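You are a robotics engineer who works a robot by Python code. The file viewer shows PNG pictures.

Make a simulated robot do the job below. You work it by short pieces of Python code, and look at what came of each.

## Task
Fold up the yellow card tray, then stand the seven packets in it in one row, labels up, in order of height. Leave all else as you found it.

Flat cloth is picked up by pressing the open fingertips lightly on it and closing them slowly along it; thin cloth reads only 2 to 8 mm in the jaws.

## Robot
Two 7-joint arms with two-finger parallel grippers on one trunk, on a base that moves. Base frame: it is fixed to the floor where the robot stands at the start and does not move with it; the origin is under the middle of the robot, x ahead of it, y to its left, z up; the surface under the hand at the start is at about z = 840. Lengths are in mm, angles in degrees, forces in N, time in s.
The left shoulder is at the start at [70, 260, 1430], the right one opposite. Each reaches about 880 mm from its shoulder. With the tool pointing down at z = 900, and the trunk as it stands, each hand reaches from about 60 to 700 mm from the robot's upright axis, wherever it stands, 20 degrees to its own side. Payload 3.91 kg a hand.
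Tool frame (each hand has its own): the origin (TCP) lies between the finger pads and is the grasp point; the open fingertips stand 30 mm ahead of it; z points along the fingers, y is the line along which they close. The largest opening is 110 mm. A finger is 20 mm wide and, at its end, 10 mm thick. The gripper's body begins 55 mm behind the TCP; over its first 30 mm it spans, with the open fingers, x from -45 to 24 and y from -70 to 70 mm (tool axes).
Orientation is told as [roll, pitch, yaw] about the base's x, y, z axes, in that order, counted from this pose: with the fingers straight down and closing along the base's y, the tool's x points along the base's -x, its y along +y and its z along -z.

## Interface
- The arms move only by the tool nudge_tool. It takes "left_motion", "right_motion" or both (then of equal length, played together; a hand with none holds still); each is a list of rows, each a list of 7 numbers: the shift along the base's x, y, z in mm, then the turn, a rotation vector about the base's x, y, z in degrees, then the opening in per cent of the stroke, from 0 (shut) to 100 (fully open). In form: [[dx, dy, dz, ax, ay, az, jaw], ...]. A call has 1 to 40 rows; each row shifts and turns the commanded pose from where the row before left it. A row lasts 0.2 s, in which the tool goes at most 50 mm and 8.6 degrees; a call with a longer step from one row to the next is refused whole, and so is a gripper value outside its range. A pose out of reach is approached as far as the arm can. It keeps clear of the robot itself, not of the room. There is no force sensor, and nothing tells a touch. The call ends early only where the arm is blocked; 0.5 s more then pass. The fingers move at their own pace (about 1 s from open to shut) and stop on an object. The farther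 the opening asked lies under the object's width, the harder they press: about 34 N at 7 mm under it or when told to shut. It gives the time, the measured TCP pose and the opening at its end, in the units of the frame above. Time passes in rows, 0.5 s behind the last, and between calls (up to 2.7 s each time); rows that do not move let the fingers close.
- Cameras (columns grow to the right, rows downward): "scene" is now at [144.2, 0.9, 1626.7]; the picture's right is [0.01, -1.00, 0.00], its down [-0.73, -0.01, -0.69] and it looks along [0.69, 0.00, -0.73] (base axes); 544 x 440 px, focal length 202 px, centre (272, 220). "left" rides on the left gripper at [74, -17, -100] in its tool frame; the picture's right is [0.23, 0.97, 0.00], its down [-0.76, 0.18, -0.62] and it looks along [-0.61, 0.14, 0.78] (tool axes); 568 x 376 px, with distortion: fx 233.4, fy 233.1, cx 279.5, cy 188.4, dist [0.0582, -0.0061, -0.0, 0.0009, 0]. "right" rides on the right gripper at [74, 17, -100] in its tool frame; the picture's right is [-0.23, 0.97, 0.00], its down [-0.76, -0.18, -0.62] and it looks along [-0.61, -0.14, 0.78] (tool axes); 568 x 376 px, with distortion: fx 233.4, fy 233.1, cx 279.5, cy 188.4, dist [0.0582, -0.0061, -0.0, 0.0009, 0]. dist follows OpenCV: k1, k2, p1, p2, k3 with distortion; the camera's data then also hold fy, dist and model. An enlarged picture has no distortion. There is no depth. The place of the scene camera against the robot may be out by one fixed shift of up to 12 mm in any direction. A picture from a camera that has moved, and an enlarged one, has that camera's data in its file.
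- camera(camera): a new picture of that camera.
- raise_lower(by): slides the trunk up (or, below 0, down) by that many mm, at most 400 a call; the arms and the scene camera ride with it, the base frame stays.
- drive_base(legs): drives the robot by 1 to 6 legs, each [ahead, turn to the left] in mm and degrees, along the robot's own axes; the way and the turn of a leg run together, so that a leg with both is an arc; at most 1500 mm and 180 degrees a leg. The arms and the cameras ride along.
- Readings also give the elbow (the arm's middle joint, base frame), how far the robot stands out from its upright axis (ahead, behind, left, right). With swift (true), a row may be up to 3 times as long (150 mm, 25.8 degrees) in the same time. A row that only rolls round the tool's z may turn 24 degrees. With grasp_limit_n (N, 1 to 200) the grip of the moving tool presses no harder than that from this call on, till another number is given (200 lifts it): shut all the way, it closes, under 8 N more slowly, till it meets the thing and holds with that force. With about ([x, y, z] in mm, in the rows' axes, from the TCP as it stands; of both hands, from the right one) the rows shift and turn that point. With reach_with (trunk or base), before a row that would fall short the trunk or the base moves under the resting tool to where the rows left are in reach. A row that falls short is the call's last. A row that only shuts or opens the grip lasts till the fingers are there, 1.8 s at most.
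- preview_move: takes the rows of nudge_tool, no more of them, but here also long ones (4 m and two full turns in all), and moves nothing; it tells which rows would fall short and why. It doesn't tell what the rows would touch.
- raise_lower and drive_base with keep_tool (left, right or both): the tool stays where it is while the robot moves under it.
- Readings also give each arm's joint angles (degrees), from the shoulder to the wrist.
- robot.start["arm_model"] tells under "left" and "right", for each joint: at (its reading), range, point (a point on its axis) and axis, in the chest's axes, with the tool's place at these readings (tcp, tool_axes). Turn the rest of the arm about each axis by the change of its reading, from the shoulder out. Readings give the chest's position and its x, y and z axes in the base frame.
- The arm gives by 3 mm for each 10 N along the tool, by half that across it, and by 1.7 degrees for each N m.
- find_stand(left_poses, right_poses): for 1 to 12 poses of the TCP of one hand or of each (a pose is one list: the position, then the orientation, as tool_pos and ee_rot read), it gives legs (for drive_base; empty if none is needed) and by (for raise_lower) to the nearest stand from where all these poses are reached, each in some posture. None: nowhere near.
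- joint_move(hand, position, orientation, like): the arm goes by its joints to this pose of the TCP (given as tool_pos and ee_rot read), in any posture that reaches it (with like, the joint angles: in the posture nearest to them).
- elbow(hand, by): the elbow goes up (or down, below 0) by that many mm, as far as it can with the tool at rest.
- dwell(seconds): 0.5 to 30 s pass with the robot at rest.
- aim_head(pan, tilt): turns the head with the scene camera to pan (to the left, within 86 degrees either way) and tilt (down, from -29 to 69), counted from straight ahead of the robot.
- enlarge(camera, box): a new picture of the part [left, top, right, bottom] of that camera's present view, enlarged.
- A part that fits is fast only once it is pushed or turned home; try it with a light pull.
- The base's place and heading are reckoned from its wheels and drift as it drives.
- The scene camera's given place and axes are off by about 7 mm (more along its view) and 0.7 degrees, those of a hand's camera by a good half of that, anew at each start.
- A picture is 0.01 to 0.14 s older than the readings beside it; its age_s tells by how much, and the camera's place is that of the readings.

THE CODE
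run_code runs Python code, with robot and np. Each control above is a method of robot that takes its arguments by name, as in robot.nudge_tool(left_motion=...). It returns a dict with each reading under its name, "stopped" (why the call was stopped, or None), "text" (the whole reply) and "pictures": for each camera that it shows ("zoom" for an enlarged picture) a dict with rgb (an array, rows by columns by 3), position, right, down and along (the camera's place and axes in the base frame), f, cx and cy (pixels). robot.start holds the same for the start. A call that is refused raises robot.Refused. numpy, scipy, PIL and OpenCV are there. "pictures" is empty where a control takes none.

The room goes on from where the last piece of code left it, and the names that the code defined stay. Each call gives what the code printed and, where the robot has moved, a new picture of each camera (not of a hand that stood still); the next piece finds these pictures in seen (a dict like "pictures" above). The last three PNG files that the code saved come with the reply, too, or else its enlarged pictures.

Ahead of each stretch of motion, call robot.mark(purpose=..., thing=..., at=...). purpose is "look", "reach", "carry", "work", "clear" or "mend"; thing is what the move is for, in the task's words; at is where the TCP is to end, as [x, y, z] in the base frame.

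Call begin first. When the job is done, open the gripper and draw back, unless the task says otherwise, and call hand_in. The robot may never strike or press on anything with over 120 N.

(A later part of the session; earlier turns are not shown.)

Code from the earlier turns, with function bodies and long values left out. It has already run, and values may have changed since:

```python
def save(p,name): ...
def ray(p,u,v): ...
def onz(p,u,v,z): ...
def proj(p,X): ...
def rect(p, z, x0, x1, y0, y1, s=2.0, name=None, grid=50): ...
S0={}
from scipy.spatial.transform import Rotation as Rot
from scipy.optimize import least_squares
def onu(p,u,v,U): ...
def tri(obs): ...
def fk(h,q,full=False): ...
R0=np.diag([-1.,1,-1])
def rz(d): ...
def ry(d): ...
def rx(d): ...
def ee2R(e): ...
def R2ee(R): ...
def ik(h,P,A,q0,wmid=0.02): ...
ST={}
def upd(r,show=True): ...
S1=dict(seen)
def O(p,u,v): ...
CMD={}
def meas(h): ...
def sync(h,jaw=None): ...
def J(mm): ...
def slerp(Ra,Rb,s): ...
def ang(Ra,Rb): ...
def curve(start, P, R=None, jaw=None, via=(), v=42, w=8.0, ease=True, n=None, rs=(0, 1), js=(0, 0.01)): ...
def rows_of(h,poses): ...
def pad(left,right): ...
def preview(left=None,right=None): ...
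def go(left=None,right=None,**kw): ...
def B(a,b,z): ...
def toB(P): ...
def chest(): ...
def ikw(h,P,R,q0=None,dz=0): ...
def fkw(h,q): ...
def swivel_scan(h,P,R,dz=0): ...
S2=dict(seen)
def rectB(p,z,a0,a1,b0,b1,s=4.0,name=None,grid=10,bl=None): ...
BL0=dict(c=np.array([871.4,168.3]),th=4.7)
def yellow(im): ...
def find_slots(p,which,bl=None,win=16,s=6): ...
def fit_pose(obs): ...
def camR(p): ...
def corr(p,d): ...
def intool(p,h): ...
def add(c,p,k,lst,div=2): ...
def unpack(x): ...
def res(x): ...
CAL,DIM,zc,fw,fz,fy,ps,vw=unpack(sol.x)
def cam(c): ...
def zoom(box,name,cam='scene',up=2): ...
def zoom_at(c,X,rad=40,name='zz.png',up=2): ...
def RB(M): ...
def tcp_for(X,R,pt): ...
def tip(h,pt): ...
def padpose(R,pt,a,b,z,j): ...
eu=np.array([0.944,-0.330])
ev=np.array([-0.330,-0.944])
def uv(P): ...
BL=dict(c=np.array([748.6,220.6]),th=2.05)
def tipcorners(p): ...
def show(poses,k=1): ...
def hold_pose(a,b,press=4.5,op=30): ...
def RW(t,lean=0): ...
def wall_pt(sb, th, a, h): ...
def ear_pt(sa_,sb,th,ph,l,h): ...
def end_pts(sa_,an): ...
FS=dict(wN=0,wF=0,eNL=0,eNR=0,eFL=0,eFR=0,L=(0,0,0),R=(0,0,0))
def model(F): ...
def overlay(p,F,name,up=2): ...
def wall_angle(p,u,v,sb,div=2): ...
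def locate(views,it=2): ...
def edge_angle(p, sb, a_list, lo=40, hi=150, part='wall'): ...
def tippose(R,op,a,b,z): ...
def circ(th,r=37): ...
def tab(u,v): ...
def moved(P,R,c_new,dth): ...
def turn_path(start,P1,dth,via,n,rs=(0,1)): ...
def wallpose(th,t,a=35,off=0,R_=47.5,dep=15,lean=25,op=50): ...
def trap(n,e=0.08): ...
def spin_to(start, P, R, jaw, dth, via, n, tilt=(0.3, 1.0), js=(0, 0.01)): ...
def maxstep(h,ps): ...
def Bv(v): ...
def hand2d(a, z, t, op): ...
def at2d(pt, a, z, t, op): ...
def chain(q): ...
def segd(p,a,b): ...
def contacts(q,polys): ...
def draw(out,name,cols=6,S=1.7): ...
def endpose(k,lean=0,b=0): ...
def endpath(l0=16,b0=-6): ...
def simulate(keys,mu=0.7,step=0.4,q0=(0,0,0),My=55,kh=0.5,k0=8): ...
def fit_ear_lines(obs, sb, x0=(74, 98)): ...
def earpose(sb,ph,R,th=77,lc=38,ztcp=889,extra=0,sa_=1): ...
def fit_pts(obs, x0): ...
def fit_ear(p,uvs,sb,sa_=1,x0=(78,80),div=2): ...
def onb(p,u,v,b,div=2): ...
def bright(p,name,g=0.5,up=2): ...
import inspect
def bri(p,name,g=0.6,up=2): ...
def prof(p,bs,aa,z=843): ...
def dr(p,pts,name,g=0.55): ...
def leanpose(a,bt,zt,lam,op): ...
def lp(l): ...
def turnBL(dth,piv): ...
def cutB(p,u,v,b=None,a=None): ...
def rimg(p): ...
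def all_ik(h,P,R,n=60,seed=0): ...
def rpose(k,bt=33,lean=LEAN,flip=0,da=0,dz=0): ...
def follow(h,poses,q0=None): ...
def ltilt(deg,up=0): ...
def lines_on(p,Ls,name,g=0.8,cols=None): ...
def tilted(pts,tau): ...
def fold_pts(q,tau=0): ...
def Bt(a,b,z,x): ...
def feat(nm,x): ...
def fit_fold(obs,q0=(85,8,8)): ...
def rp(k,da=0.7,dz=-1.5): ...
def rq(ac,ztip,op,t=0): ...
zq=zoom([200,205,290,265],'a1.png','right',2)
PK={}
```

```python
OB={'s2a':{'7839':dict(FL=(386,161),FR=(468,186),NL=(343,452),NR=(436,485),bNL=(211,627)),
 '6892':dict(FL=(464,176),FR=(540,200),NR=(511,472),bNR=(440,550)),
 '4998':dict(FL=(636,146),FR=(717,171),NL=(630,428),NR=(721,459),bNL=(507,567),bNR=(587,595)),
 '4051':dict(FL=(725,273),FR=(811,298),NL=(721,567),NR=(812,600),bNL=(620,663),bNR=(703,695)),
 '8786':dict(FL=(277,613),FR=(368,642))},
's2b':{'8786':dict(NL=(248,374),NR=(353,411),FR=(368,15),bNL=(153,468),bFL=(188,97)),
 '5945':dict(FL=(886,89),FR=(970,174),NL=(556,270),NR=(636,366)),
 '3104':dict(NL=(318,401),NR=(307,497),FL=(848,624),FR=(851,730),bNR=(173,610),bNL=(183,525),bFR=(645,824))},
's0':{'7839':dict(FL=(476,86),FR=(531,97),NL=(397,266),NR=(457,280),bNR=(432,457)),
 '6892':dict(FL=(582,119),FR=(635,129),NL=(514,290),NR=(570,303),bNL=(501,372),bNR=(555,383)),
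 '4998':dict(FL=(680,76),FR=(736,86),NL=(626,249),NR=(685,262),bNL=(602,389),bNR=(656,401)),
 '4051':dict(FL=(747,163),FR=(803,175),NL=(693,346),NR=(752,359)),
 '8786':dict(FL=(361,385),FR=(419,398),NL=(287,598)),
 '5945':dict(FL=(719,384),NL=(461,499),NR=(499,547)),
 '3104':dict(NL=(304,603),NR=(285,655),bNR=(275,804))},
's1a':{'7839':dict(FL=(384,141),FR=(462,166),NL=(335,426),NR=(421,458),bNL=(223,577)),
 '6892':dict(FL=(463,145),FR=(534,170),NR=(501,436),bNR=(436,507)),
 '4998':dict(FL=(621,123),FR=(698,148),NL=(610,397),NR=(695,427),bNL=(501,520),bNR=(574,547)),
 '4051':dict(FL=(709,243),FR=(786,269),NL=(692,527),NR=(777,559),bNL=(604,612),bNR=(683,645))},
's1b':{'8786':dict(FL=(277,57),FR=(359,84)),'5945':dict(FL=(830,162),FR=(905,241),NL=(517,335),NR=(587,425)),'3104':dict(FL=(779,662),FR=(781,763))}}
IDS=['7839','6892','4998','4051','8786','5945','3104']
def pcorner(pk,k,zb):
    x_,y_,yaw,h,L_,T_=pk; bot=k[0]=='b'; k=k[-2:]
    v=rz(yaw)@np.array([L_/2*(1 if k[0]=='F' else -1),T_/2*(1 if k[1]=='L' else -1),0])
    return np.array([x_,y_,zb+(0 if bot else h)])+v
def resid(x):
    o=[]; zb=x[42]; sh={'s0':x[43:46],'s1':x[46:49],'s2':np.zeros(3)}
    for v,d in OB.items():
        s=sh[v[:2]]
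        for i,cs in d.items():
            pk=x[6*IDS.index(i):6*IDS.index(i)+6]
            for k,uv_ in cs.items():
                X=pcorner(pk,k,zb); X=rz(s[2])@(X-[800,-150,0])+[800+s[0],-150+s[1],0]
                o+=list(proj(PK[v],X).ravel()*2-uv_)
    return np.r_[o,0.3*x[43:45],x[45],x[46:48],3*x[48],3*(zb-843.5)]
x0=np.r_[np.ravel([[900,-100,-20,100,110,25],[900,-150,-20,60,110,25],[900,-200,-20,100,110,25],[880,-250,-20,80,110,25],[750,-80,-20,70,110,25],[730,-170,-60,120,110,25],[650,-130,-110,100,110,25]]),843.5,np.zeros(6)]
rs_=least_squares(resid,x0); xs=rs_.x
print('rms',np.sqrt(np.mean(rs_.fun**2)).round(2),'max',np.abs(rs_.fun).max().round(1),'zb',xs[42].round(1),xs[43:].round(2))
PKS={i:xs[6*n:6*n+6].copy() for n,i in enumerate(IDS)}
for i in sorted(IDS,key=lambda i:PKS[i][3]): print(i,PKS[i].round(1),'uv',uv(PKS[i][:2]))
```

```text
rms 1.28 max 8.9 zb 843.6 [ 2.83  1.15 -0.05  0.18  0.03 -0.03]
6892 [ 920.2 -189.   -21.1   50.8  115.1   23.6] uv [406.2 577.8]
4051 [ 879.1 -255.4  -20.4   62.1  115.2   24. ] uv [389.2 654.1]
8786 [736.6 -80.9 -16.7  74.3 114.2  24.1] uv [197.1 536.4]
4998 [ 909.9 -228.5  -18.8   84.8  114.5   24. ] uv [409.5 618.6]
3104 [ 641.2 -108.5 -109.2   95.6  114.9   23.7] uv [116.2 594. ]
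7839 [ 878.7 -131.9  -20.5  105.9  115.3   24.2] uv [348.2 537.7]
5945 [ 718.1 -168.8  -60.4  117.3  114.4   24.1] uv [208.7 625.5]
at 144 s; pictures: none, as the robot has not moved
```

```python
print('BL0',BL0,uv(BL0['c']))
zg=zoom([400,230,544,380],'a1.png','scene',2)
print('wall line',[uv(onz(PK['s2a'],u_/2,v_/2,841)) for u_,v_ in((822,330),(1080,425))],[uv(onz(PK['s0'],u_/2,v_/2,841)) for u_,v_ in((10,30),(440,130),(960,255))])
print('sign base',uv(onz(PK['s2b'],958/2,772/2,841)),uv(onz(PK['s2b'],925/2,122/2,841)))
print('grey rim',[uv(onz(PK['s2b'],u_/2,v_/2,855)) for u_,v_ in((60,660),(160,10),(500,875),(775,500))])
def vpose(P,yaw,lean=0,op=40):
    R=rz(yaw)@ry(-lean)@R0
    return [np.array(P,float)-30*R[:,2],R,J(op)]
q=np.array(ST['right_joint angles'])
for nm,P_,yaw in(('4998',np.r_[PKS['4998'][:2],910],-18.8),('6892',np.r_[PKS['6892'][:2]+20*eu,880],-21),('blue',np.r_[PKS['8786'][:2],907],-16.7),('trayL',np.r_[tab(110,240),880],-19.3),('trayL2',np.r_[tab(200,250),880],-19.3),('trayR',np.r_[tab(110,390),950],-19.3)):
    p=vpose(P_,yaw); print(nm)
    for q,m in all_ik('right',p[0],p[1],14): print('   ',q.round().astype(int).tolist(),round(m),fkw('right',q)[2][3].round())
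```

```text
BL0 {'c': array([871.4, 168.3]), 'th': 4.7} [242.2 256.7]
wall line [array([497.3, 702.8]), array([492. , 780.2])] [array([495.5, 274.5]), array([495.7, 497.1]), array([493.2, 742.7])]
sign base [151.8 724.8] [342.8 726.8]
grey rim [array([ 75.4, 508.8]), array([272.9, 507.4]), array([ 72.7, 614.3]), array([196.5, 676.8])]
4998
    [81, 8, 113, 48, 67, 8, -125] 17 [ 741.  -86. 1291.]
    [37, 16, 14, 64, 17, -104, -13] 11 [ 621. -128. 1089.]
    [41, 17, 3, 55, 53, -104, -42] 11 [ 641. -128. 1109.]
    [79, 41, -106, 48, -67, 8, 125] 17 [ 689. -234. 1292.]
6892
    [76, 12, 121, 28, 64, 17, -112] 20 [ 729. -114. 1261.]
    [45, 20, 17, 41, -50, -89, 50] 26 [ 655. -151. 1135.]
    [51, 10, 14, 35, 58, -84, -48] 26 [ 686.  -82. 1153.]
    [53, 26, -2, 26, -66, -72, 70] 18 [ 678. -176. 1183.]
blue
    [78, 49, -108, 110, -67, -16, 171] 1 [ 657. -280. 1297.]
    [93, -19, 133, 111, 50, -11, -155] 4 [ 726.   96. 1357.]
trayL
    [84, -2, -123, 85, -57, -3, -158] 14 [ 740.   32. 1305.]
    [22, -6, -39, 89, 25, -112, 40] 3 [ 526.   37. 1022.]
trayL2
    [86, 0, -130, 71, -51, 8, -170] 2 [ 743.   20. 1317.]
    [29, -8, -27, 76, 23, -106, 30] 9 [ 568.   46. 1047.]
    [72, 5, -96, 63, -75, -12, 172] 0 [ 730.  -10. 1241.]
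trayR
    [93, 21, -122, 118, -61, -12, -151] 21 [ 743. -113. 1362.]
at 144 s; pictures: a1.png
```

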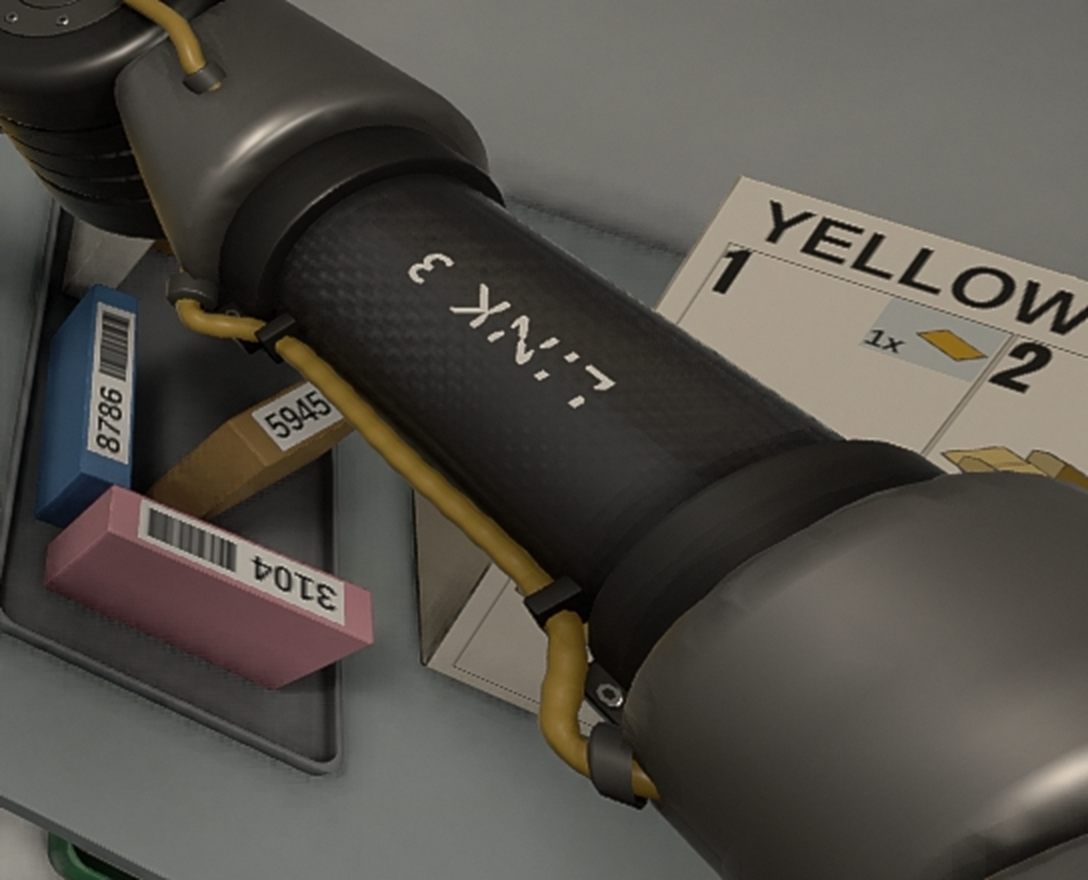

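```python
X=tri([O(PK['s0'],1031,65),O(zg,742,177)]); print('sign apex',uv(X[0]),X[0][2].round(),X[1:])
qb=[79,41,-106,48,-67,8,125]
for (u_,v_) in((240,260),(240,340),(280,350),(200,360)):
  for th in(5,15,25):
    o=[]
    for a_,z_ in((82,880),(-70,950)):
        P_=np.r_[tab(u_,v_)+rz(th)[:2,:2]@[0,a_],z_]; p=vpose(P_,th)
        q,e,m=ikw('right',p[0],p[1],q0=qb); o.append((q.round().astype(int).tolist(),round(e),round(m)))
    print(u_,v_,th,o)
for i,off,yaw in(('4998',0,0),('6892',20,0),('4051',0,0),('8786',0,0),('3104',0,180),('7839',0,0),('5945',0,180),('5945',0,0)):
    pk=PKS[i]; p=vpose(np.r_[pk[:2]+off*eu,843.6+pk[3]-11],pk[2]+yaw); q,e,m=ikw('right',p[0],p[1],q0=qb); print(i,round(pk[2]+yaw),q.round().astype(int).tolist(),round(e),round(m),fkw('right',q)[2][3].round())
```

```text
sign apex [297.5 722.8] 1106.0 ([0.3, 0.3],)
240 260 5 [([73, -9, -101, 39, -72, -4, 139], 0, 12), ([87, 16, -112, 75, -68, 3, 150], 0, 16)]
240 260 15 [([75, -6, -105, 48, -70, -3, 136], 0, 14), ([88, 14, -113, 71, -67, 6, 138], 0, 17)]
240 260 25 [([76, -4, -108, 56, -69, -2, 132], 0, 15), ([88, 13, -114, 67, -66, 8, 127], 0, 18)]
240 340 5 [([76, 7, -105, 68, -69, -6, 152], 0, 15), ([88, 28, -113, 88, -67, 0, 150], 0, 17)]
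240 340 15 [([77, 8, -108, 73, -68, -6, 146], 0, 16), ([89, 27, -114, 84, -66, 1, 138], 0, 18)]
240 340 25 [([78, 9, -110, 78, -66, -7, 140], 0, 18), ([89, 25, -115, 81, -65, 3, 127], 0, 19)]
280 350 5 [([76, 7, -105, 59, -69, -3, 143], 0, 15), ([88, 28, -112, 78, -67, 3, 141], 0, 17)]
280 350 15 [([77, 9, -107, 65, -67, -3, 138], 0, 17), ([88, 26, -114, 74, -66, 5, 130], 0, 18)]
280 350 25 [([78, 10, -109, 71, -66, -4, 132], 0, 18), ([88, 24, -115, 70, -66, 7, 118], 0, 18)]
200 360 5 [([76, 10, -107, 81, -69, -10, 162], 0, 10), ([89, 32, -113, 99, -66, -5, 157], 0, 15)]
200 360 15 [([77, 11, -109, 86, -67, -11, 155], 0, 17), ([89, 31, -114, 96, -66, -3, 146], 0, 18)]
200 360 25 [([78, 11, -111, 90, -66, -11, 148], 0, 18), ([90, 29, -115, 93, -65, -2, 134], 0, 19)]
4998 -19 [80, 41, -106, 50, -67, 9, 126] 0 17 [ 689. -237. 1298.]
6892 -21 [76, 28, -111, 29, -65, 17, 123] 0 19 [ 717. -162. 1264.]
4051 -20 [76, 47, -102, 55, -66, 4, 126] 0 18 [ 663. -269. 1284.]
8786 -17 [78, 49, -108, 110, -67, -16, 171] 0 1 [ 657. -280. 1297.]
3104 71 [82, 58, -116, 130, -66, -24, 93] 0 14 [ 618. -324. 1317.]
7839 -20 [84, 42, -108, 75, -68, 1, 150] 0 16 [ 690. -241. 1321.]
5945 120 [88, 63, -113, 115, -67, -11, 25] 0 17 [ 596. -344. 1340.]
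5945 -60 [34, 64, -41, 99, -84, -16, 172] 78 0 [ 525. -357. 1220.]
at 144 s; pictures: none, as the robot has not moved
```

```python
P,R,j=CMD['right']
robot.mark(purpose='clear',thing='card tray: let go of the right end wall',at=[float(P[0]),float(P[1]),float(P[2]+14)])
r=go(right=[[P+[0,0,2],R,J(26)],[P+[0,0,5],R,J(26)],[P+[0,0,11],R,J(26)],[P+[0,0,14],R,J(26)]],grasp_limit_n=22)
print('tip',toB(tip('right',[0,0,30])).round(1),'edge',toB(tip('right',[21,0,-55])).round(1))
zq=zoom([190,180,300,250],'a1.png','right',2); bri(zq,'a1.png',0.45)
zs=zoom_at('scene',B(0,0,870),130,'a2.png'); bri(zs,'a2.png',0.8)
```

```text
t 144.9 stopped None
  left [810.5 388.1 877.3] [  2.3 -52.2 -25. ] 9.1 [55, 33, -111, 97, 16, -42, 74]
  right [711.3 209.5 879.8] [ -0.4 -51.9 157. ] 26.8 [71, 0, -127, 50, -53, 58, -4]
  chest [281.1, 215.2, 1359.9] [280.1, 213.4, 5.3]
  err left [ 0.7 -1.2  1.4] [-0.2 -0.2  0.3]
  err right [-0.7 -1.6  0.7] [ 0.2 -0.2  0. ]
tip [-102.2  -38.7  861.3] edge [-102.3   41.1  897.2]
at 145 s; pictures: scene, right, a1.png, a2.png
```

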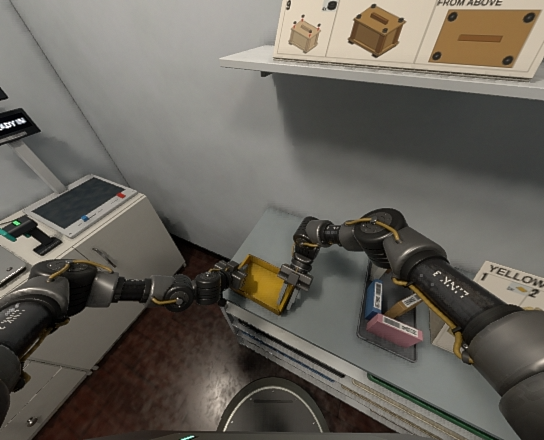

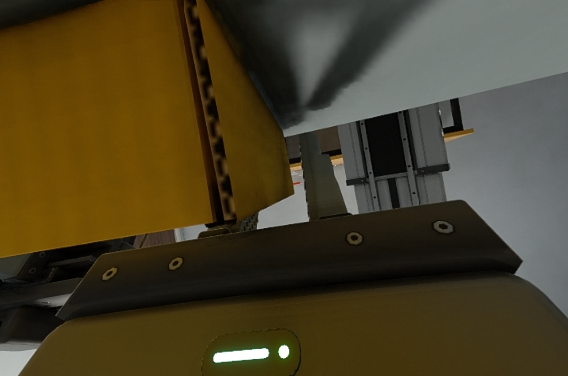

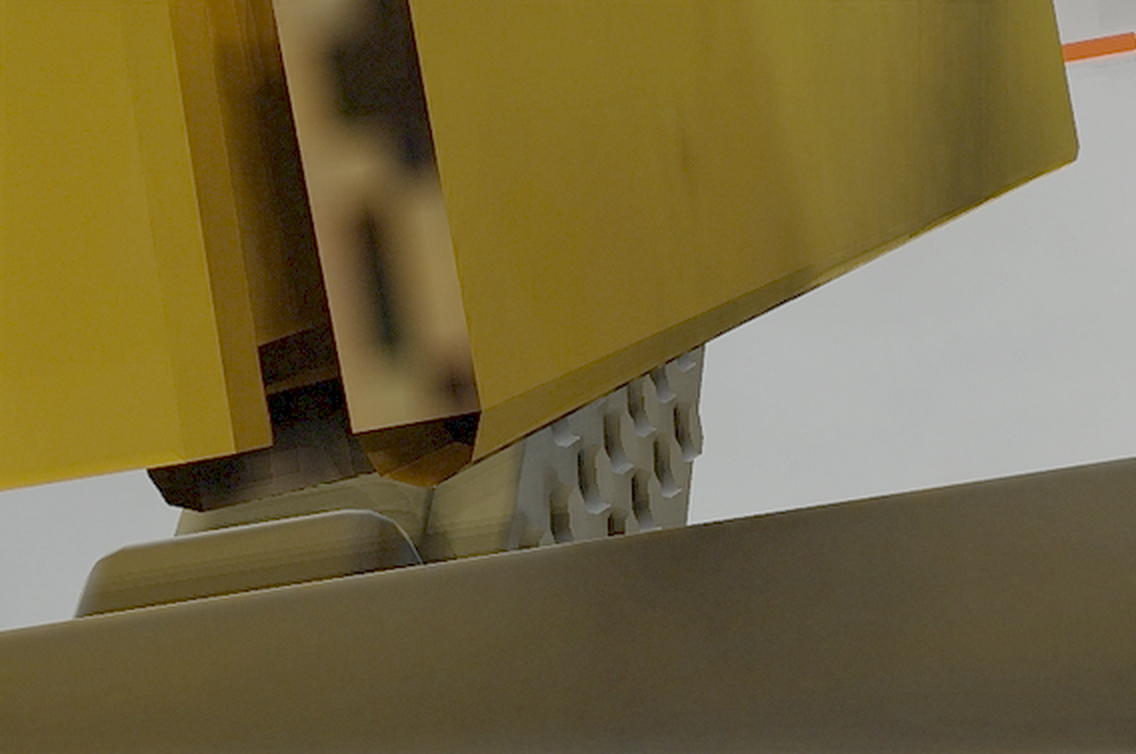

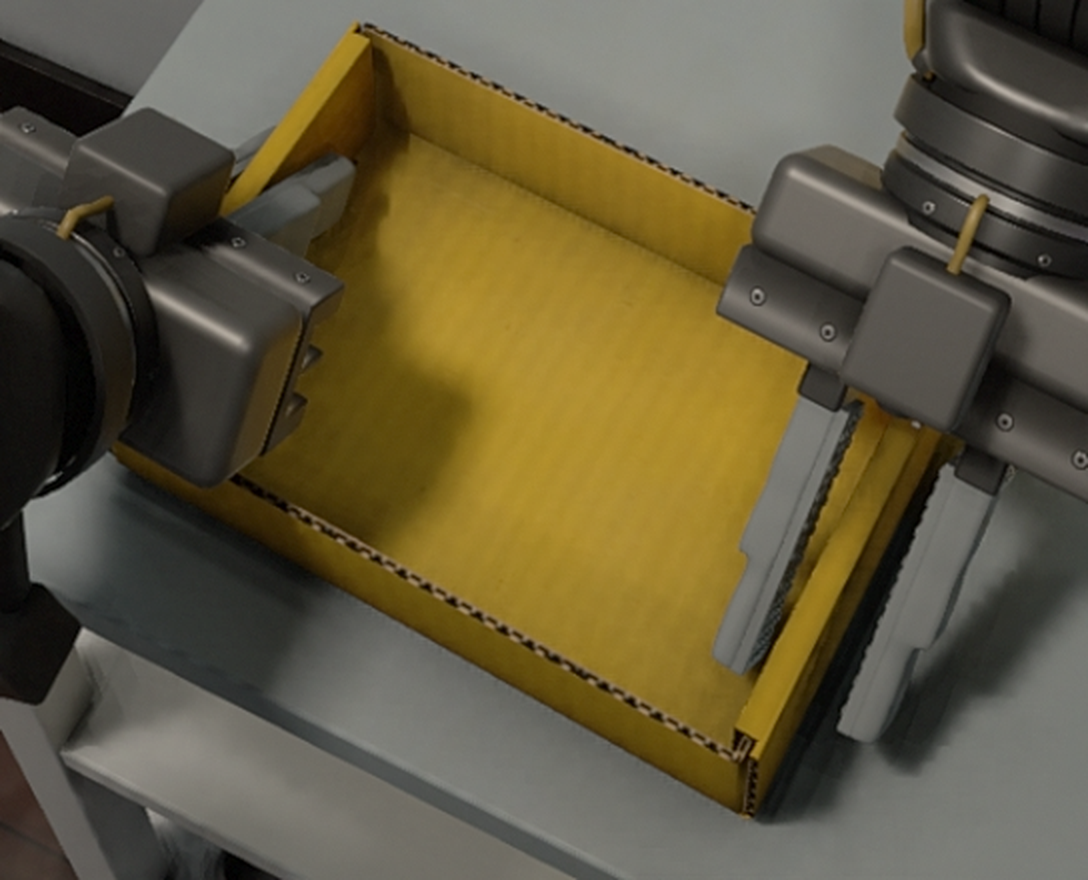

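```python
def frame_move(pose,c0,th0,c1,th1,dz=0):
    M=rz(th1-th0); return [np.r_[c1,0]+M@(pose[0]-np.r_[c0,0])+[0,0,dz],M@pose[1],pose[2]]
C1=tab(250,335); TH1=8.0; C0=BL['c'].copy(); TH0=BL['th']
def smooth(s,e=0.25):
    g=np.linspace(0,1,401); sp=np.minimum(1,np.minimum(g,1-g)/e+0.1); cum=np.r_[0,np.cumsum((sp[1:]+sp[:-1])/2)]; return np.interp(np.clip(s,0,1),g,cum/cum[-1])
def bezier(C,s):
    c=[np.array(x_,float) for x_ in C]
    while len(c)>1: c=[c[i]*(1-s)+c[i+1]*s for i in range(len(c)-1)]
    return c[0]
ZB=843.6
pk=PKS['4998']; pre=vpose(np.r_[pk[:2],ZB+pk[3]+32],pk[2],0,42)
P0,R0r,_=CMD['right']; Rv0=RB(rz(0))@rz(180); yaw0=TH0+180
Lv=Rot.from_matrix(R0r@Rv0.T).as_rotvec()
n=24; RPp=[[P0+[0,0,14],R0r,J(26)],[P0+[0,0,42],R0r,J(26)]]
Ps=P0+[0,0,42]
for i in range(1,n+1):
    s=i/n; f=smooth(s,0.06); g=smooth(s/0.85,0.1); sp=smooth(0.12+0.88*s,0.2); sp=(sp-smooth(0.12,0.2))/(1-smooth(0.12,0.2))
    R=Rot.from_rotvec(Lv*(1-g)).as_matrix()@rz((pk[2]-yaw0)*f)@Rv0
    RPp.append([bezier([Ps,Ps+[0,0,190],pre[0]+[-40,60,70],pre[0]],sp),R,J(42)])
L0=ltilt(0); nL=12; LP=[CMD['left']]*5+[[L0[0]+[0,0,8],L0[1],0]]
for i in range(1,nL+1):
    f=smooth(i/nL,0.3); LP.append(frame_move(L0,C0,TH0,C0+(C1-C0)*f,TH0+(TH1-TH0)*f,16 if i<nL-1 else (12 if i<nL else 7)))
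LP+=[frame_move(L0,C0,TH0,C1,TH1,d) for d in(2,-0.5)]
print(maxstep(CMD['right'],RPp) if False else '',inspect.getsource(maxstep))
for i,p in enumerate(RPp):
    tp=p[0]+30*p[1][:,2]; cm=p[0]+p[1]@np.array([82,17,-110]); wr=p[0]-250*p[1][:,2]
    pv=RPp[i-1] if i else CMD['right']
    print(i,'tip',uv(tp),tp[2].round(),'cam',uv(cm),cm[2].round(),'wr',uv(wr),wr[2].round(),'step',np.linalg.norm(p[0]-pv[0]).round(),round(ang(p[1],pv[1]),1))
preview(left=LP,right=RPp)
```

```text
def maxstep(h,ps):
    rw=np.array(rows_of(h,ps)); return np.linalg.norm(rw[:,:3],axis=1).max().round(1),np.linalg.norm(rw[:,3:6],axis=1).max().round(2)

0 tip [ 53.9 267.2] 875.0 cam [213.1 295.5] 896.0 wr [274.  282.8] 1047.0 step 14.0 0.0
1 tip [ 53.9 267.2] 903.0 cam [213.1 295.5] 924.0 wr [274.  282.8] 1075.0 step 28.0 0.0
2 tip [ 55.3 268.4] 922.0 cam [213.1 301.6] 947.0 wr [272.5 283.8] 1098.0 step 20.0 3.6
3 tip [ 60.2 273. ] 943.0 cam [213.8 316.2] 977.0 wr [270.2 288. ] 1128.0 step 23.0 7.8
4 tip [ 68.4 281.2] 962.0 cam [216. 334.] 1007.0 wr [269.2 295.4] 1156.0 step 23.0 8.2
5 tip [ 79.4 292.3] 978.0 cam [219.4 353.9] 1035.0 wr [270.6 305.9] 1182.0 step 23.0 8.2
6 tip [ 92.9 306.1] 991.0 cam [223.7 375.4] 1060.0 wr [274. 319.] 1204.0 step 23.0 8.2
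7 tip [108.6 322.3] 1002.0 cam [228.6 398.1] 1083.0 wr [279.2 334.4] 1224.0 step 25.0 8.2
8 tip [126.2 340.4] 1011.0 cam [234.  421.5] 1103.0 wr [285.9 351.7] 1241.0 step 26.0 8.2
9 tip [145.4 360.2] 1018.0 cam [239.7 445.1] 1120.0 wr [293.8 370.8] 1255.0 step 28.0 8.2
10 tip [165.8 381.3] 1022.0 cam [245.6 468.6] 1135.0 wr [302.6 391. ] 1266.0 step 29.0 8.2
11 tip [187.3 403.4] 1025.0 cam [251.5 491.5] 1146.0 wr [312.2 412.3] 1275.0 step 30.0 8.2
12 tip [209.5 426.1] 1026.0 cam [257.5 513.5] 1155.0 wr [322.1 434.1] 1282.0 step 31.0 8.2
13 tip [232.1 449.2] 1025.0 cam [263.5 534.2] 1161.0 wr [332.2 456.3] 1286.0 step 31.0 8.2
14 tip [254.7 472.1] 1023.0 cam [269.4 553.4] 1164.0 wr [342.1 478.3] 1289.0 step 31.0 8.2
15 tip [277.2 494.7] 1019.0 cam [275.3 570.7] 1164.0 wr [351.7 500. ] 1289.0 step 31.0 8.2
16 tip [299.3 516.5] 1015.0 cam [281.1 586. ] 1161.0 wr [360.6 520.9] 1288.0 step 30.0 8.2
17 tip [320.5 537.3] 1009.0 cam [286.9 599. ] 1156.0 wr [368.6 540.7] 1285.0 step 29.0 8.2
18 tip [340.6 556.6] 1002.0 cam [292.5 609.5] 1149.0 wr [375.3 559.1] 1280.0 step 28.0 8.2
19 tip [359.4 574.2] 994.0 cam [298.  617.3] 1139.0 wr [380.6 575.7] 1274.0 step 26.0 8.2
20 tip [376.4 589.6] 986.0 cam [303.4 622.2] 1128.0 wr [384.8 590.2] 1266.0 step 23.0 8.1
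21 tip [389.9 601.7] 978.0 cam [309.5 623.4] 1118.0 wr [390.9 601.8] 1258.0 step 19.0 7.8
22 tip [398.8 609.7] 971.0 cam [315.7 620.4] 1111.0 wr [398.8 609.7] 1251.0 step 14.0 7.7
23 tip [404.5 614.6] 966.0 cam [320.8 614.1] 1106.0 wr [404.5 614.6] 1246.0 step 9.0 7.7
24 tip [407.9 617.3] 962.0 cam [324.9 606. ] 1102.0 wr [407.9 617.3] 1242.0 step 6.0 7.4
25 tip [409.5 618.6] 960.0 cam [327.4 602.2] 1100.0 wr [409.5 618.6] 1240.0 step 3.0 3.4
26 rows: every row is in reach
at 145 s; pictures: scene
```

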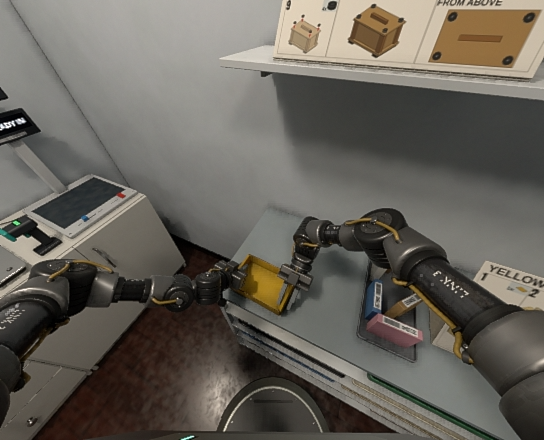

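```python
RPp=[[P0+[0,0,14],R0r,J(26)],[P0+[0,0,44],R0r,J(26)]]; Ps=P0+[0,0,44]
for i in range(1,n+1):
    s=i/n; f=smooth(s,0.06); g=smooth(s/0.85,0.1); sp=smooth(0.12+0.88*s,0.2); sp=(sp-smooth(0.12,0.2))/(1-smooth(0.12,0.2))
    R=Rot.from_rotvec(Lv*(1-g)).as_matrix()@rz((pk[2]-yaw0)*f)@Rv0
    RPp.append([bezier([Ps,Ps+[0,0,130],pre[0]+[-40,60,60],pre[0]],sp),R,J(42) if i>2 else J(26)])
print(maxstep('left',LP),maxstep('right',RPp))
robot.mark(purpose='carry',thing='card tray to beside the packets; right hand on to packet 4998',at=[float(x_) for x_ in LP[-1][0]])
r=go(left=LP,right=RPp)
BL['c']=C1.copy(); BL['th']=TH1
pr=cam('right'); bri(pr,'a1.png',0.8)
zs=zoom_at('scene',B(0,0,870),120,'a2.png'); overlay(zs,dict(FS,R=(89,87,94),eNR=89,eFR=89),'a2.png')
```

```text
(np.float64(22.6), np.float64(3.45)) (np.float64(31.3), np.float64(8.17))
t 150.4 stopped None
  left [843.1 192.9 876.9] [ -0.1 -52.    8. ] 9.1 [46, -4, -100, 68, 17, -74, 86]
  right [ 909.5 -229.5  992. ] [ -0.1   0.4 -18.7] 42.4 [88, 44, -114, 58, -68, 12, 131]
  chest [280.8, 213.5, 1361.6] [280.1, 213.4, 5.3]
  err left [ 0.4 -1.2  0.9] [-0.1 -0.   0.1]
  err right [-0.4 -1.   1.6] [0.  0.4 0.1]
at 150 s; pictures: scene, right, left, a1.png, a2.png
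```

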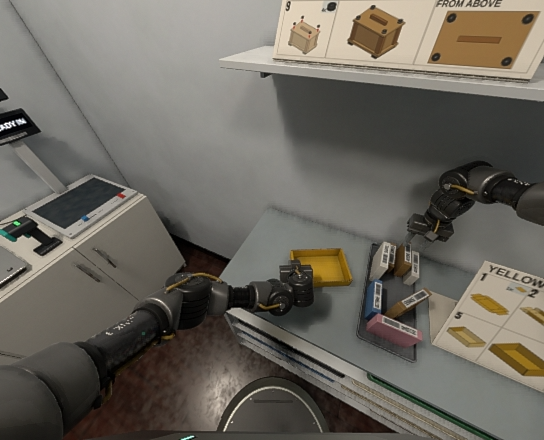

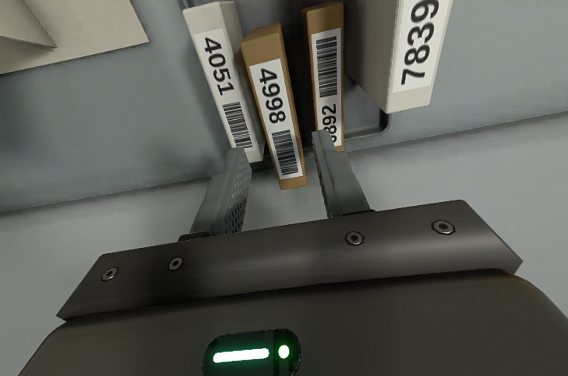

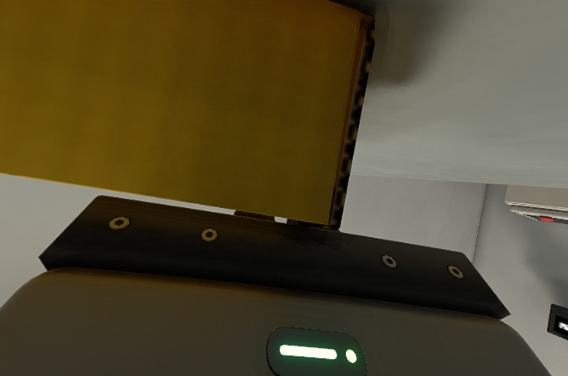

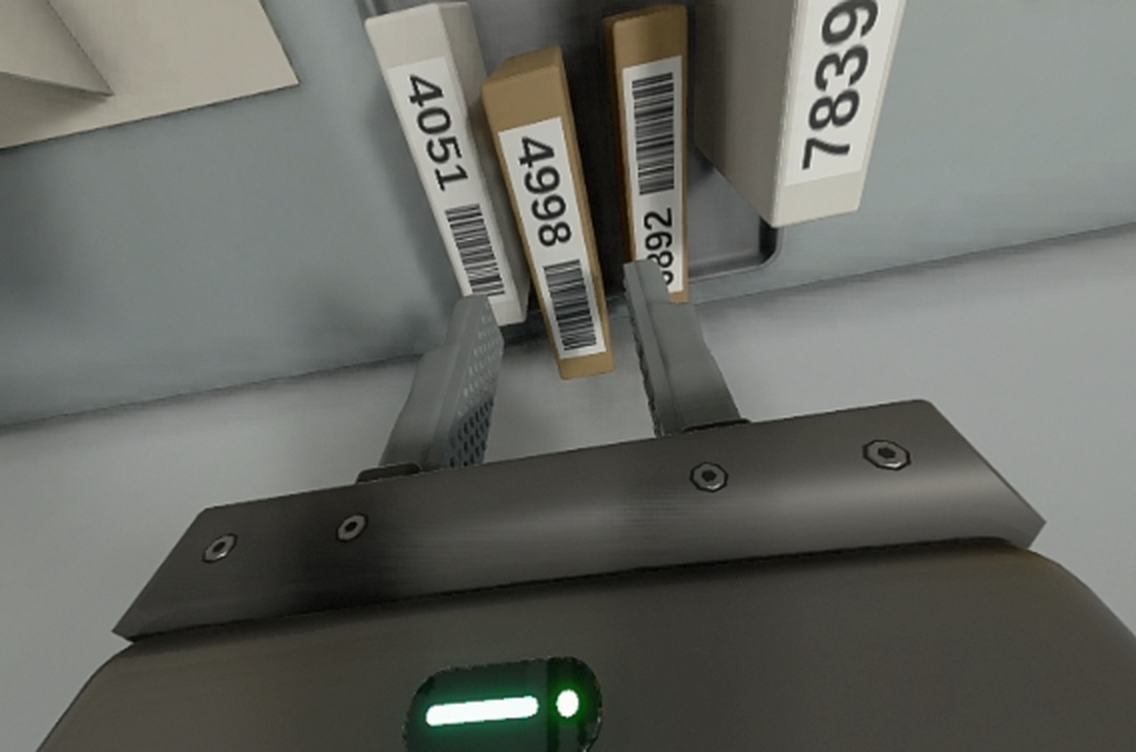

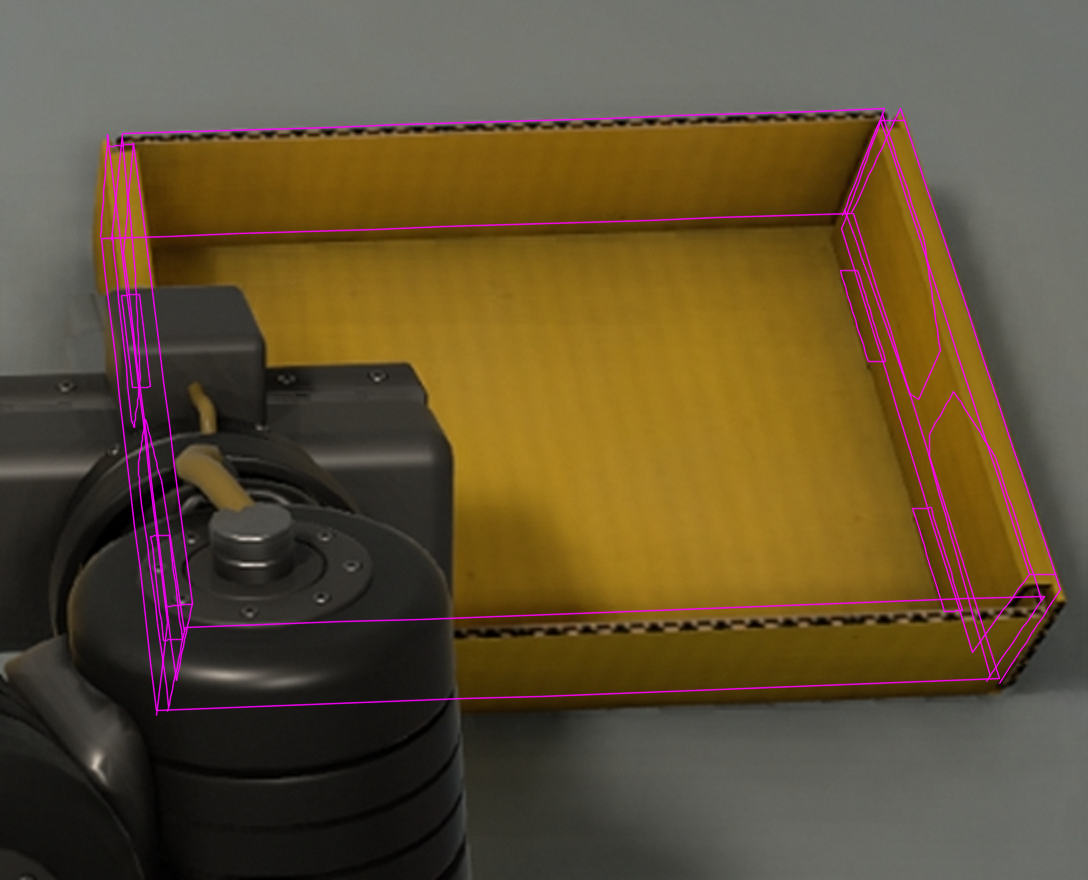

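```python
def boxlines(pk,zb=None,top_only=False):
    zb=ZB if zb is None else zb
    c=lambda k: pcorner(pk,k,zb)
    Ls=[[c('FL'),c('FR'),c('NR'),c('NL'),c('FL')]]
    if not top_only: Ls+=[[c('bFL'),c('bFR'),c('bNR'),c('bNL'),c('bFL')]]+[[c(k),c('b'+k)] for k in('FL','FR','NL','NR')]
    return Ls
zr=zoom([170,0,470,200],'a1.png','right',2)
lines_on(zr,sum([boxlines(PKS[i],top_only=True) for i in('4998','6892','4051','7839')],[]),'a1.png',cols=[(255,0,255)])
for i,cs in {'4998':dict(NR=(483,88),NL=(563,66),FL=(613,371),FR=(561,378)),'6892':dict(NR=(613,22),NL=(686,8),FL=(688,302)),'4051':dict(NR=(365,20),NL=(437,3),FL=(525,321)),'7839':dict(FR=(776,227),FL=(860,208))}.items():
    for k,(u_,v_) in cs.items():
        X=onz(pr,u_/2,v_/2,ZB+PKS[i][3]); d=X-pcorner(PKS[i],k,ZB); print(i,k,'du,dv',round(d[:2]@eu,1),round(d[:2]@ev,1))
```

```text
4998 NR du,dv -1.4 -0.9
4998 NL du,dv -1.4 -1.7
4998 FL du,dv -0.9 0.3
4998 FR du,dv -2.0 -0.0
6892 NR du,dv -2.9 -0.8
6892 NL du,dv -1.9 -1.2
6892 FL du,dv -6.3 -1.9
4051 NR du,dv -2.9 -0.1
4051 NL du,dv -2.8 -0.0
4051 FL du,dv -1.8 0.0
7839 FR du,dv -1.6 -2.5
7839 FL du,dv -2.5 -2.0
at 150 s; pictures: a1.png
```

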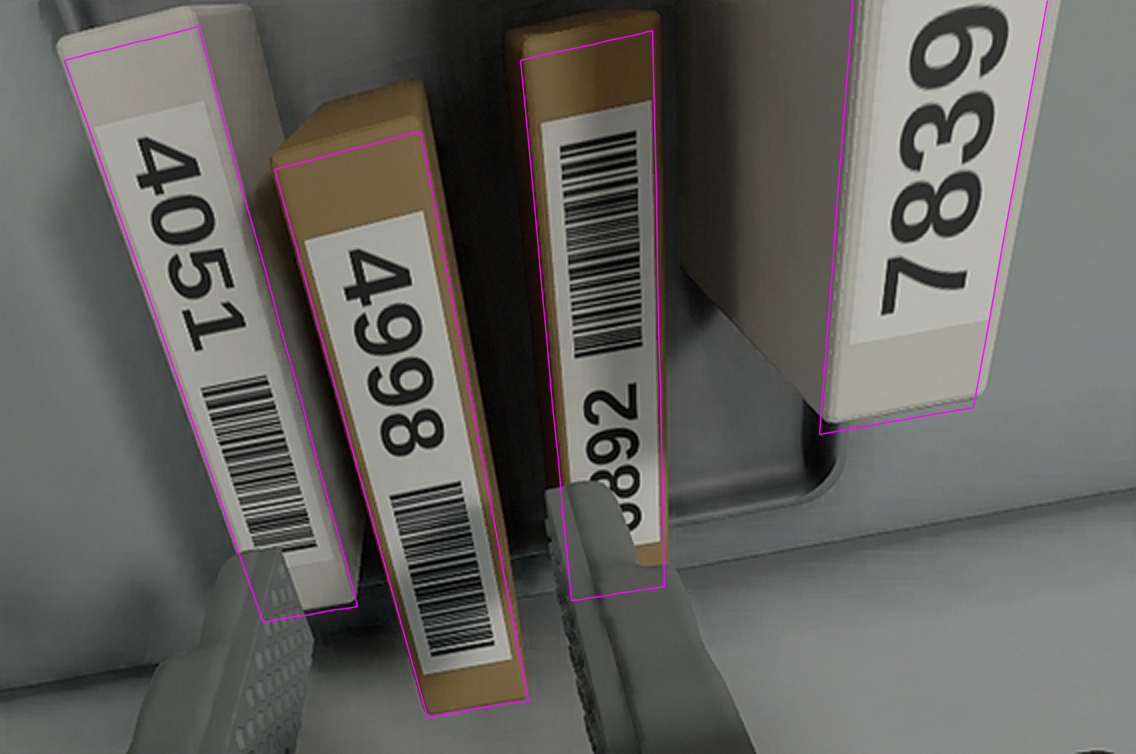

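```python
for i in IDS: PKS[i][:2]+=-2*eu-0.8*ev
P,R,j=CMD['left']
LP=[[P,R,J(30)],[P+[0,0,6],R,J(30)],[P+[0,0,28],R,J(30)]]
LP+=curve(LP[-1],[800,440,985],via=[P+[0,0,95],[815,330,985]],jaw=J(30),v=45)[1:]
pk=PKS['4998']; top=ZB+pk[3]
g=vpose(np.r_[pk[:2]+[0.4,0.8],top-16-1.3],pk[2],0,42)
RPp=curve(CMD['right'],g[0],g[1],n=4)+[[g[0],g[1],J(42)]]+[[g[0],g[1],0]]
print(maxstep('left',LP),len(LP))
robot.mark(purpose='reach',thing='packet 4998 (left hand lets go of the tray)',at=[float(x_) for x_ in g[0]])
r=go(left=LP,right=RPp,grasp_limit_n=18)
pr=cam('right'); bri(pr,'a1.png',0.8)
zs=zoom_at('scene',B(0,0,870),110,'a2.png'); bri(zs,'a2.png',0.8)
```

```text
(np.float64(57.4), np.float64(0.0)) 10
Traceback (most recent call last):
  File "code135", line 10, in <module>
    r=go(left=LP,right=RPp,grasp_limit_n=18)
  File "code11", line 47, in go
    r=robot.nudge_tool(**{h+'_motion':rows_of(h,d[h][i:i+40]) for h in d},**kw)
Refused: row 4 steps farther than a row can; nothing moved
at 150 s; pictures: scene
```

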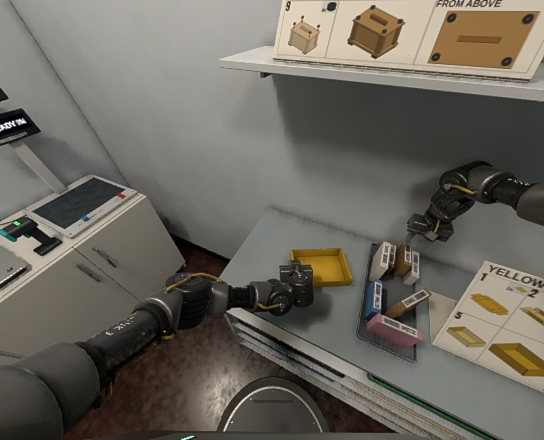

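```python
LP=[[P,R,J(30)],[P+[0,0,6],R,J(30)],[P+[0,0,30],R,J(30)],[P+[0,0,60],R,J(30)]]
LP+=curve(LP[-1],[800,440,985],via=[P+[0,0,105],[815,330,985]],jaw=J(30),v=42,ease=False)
print(maxstep('left',LP),len(LP))
r=go(left=LP,right=RPp,grasp_limit_n=18)
pr=cam('right'); bri(pr,'a1.png',0.8)
zs=zoom_at('scene',B(0,0,870),110,'a2.png'); bri(zs,'a2.png',0.8)
```

```text
(np.float64(38.0), np.float64(0.0)) 11
t 153.2 stopped None
  left [800.7 437.5 985.1] [ -0.1 -52.1   7.8] 30.1 [53, 37, -98, 116, 19, -80, 79]
  right [ 909.2 -227.2  943. ] [  0.    0.1 -18.5] 24.2 [82, 41, -114, 53, -63, 12, 130]
  chest [281.3, 213.0, 1361.7] [280.1, 213.4, 5.3]
  err left [ 0.7 -2.5  0.1] [-0.  -0.1 -0.1]
  err right [ 0.5 -0.9  1.9] [0.  0.1 0.3]
at 153 s; pictures: scene, right, left, a1.png, a2.png
```

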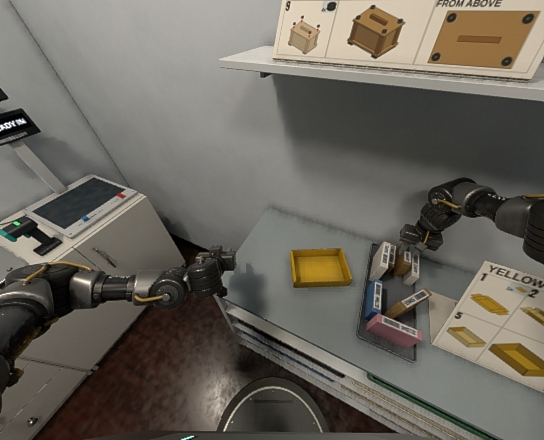

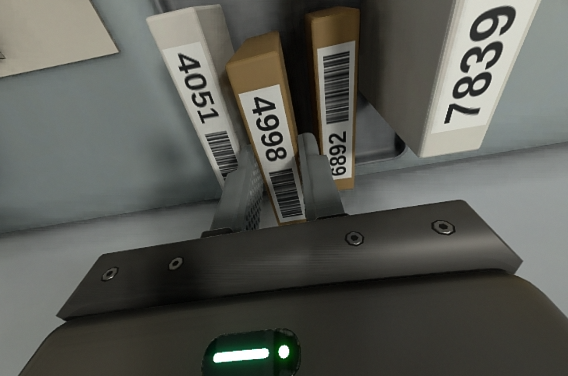

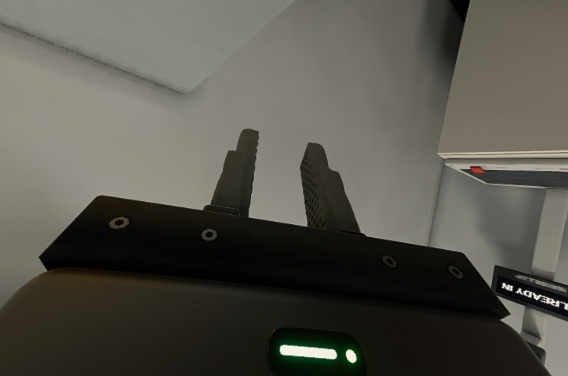

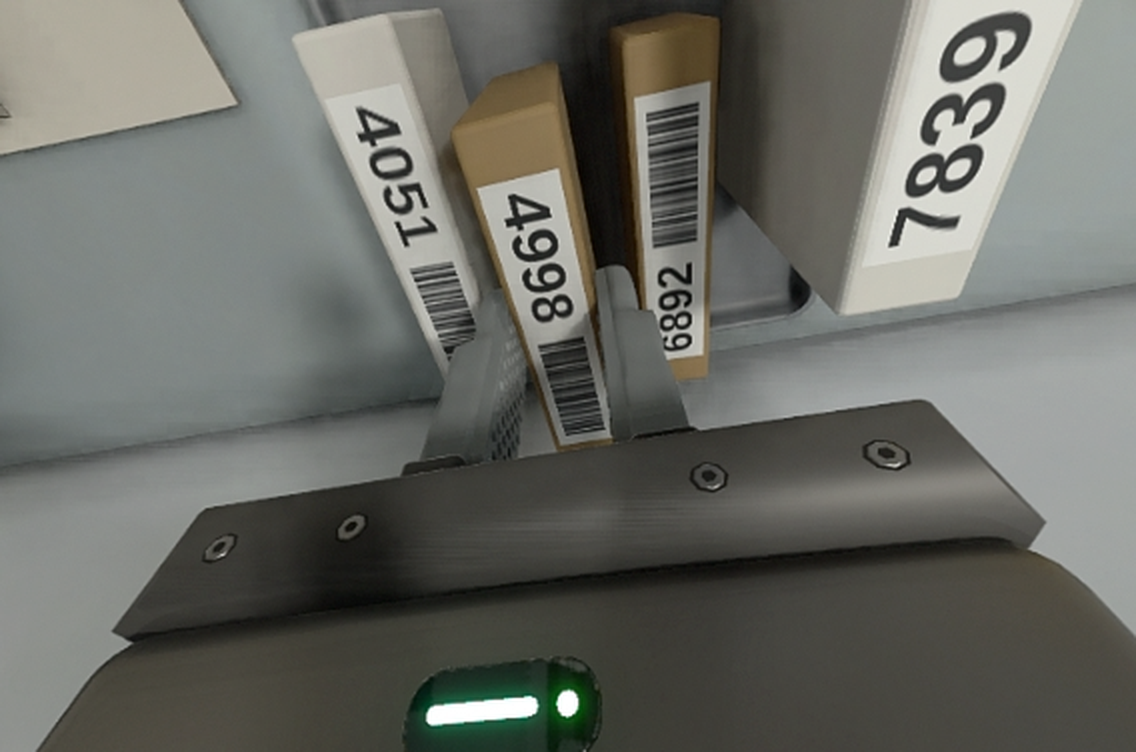

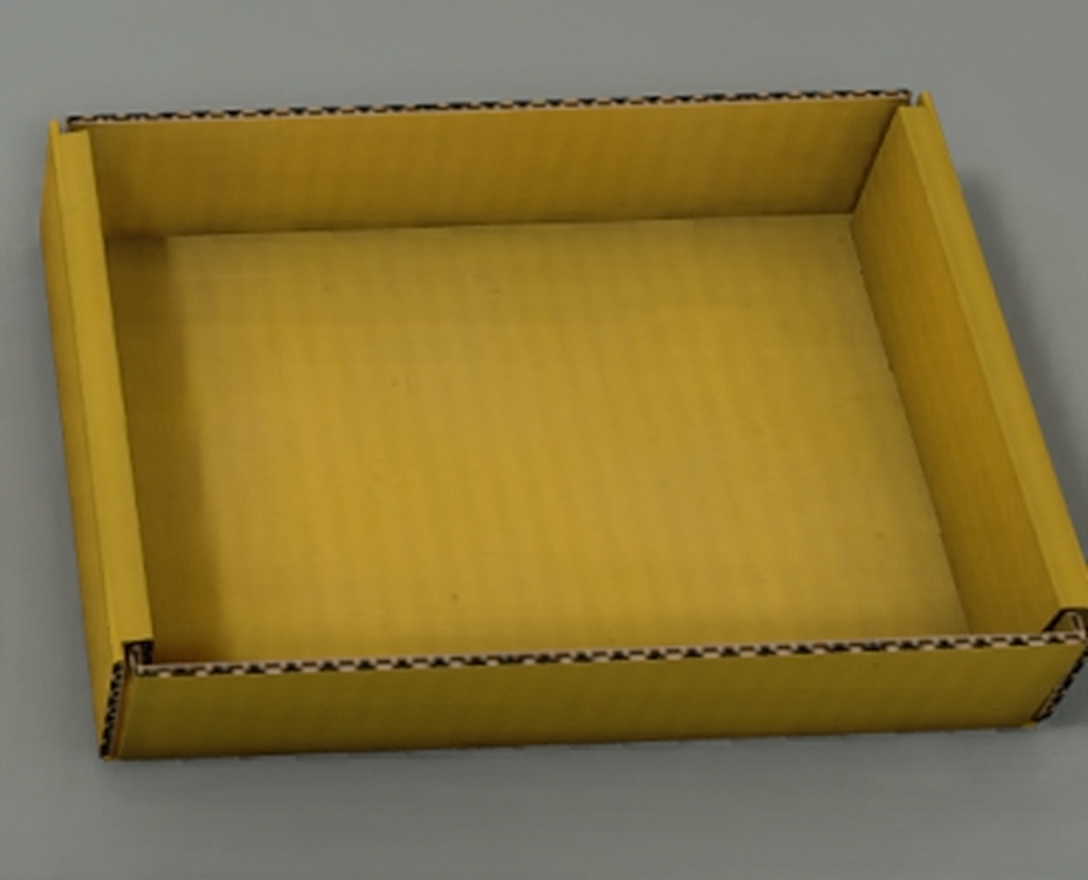

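```python
def fit_tray(p,pts):
    def P_(x,nm):
        sa_=1 if 'L' in nm else -1; sb=1 if 'F' in nm else -1; w=x[3] if sb>0 else x[4]
        if nm[0]=='t': m=(99.8*sa_,sb*(66.5+47.4*np.cos(np.radians(w))),842+47.4*np.sin(np.radians(w)))
        if nm[0]=='b': m=(99.8*sa_,sb*67.2,841.5)
        if nm[0]=='i': m=(94.5*sa_,sb*65.3,843.3)
        return np.r_[x[:2]+rz(x[2])[:2,:2]@[m[1],m[0]],m[2]]
    f=lambda x: np.concatenate([proj(p,P_(x,k)).ravel()*2-v for k,v in pts.items()])
    r_=least_squares(f,np.r_[BL['c'],BL['th'],88,88]); print(r_.x.round(2),'res px',np.abs(r_.fun).max().round(1),r_.fun.round()); return r_.x
xt=fit_tray(zs,dict(tFL=(66,121),tFR=(908,92),tNL=(138,671),tNR=(1083,636),bNL=(118,758),bNR=(1032,727),iFR=(850,213)))
BL['c']=xt[:2]-2*eu-0.8*ev; BL['th']=xt[2]
for nm,q,z_ in(('left strip inner far',(91,131),891.7),('left strip inner near',(153,640),891.7),('right strip inner far',(903,108),891.3),('right strip inner near',(1060,608),891.3),('right floor near',(970,632),843.3)):
    print(nm,toB(onz(zs,q[0]/2,q[1]/2,z_)+np.r_[-2*eu-0.8*ev,0]).round(1))
print(BL,uv(BL['c']))
```

```text
[850.5   91.76   7.94  87.39  86.75] res px 9.3 [ 5. -2.  2.  0.  1. -1.  5. -0.  2.  3. -9.  1. -4. -0.]
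left strip inner far [ 95.7  63.6 891.7]
left strip inner near [ 96.4 -63.8 891.7]
right strip inner far [-96.2  63.  891.3]
right strip inner near [-95.1 -63.8 891.3]
right floor near [-93.9 -45.3 843.3]
{'c': array([848.87172681,  93.17968892]), 'th': np.float64(7.938375613408108)} [245.7 335. ]
at 153 s; pictures: none, as the robot has not moved
```

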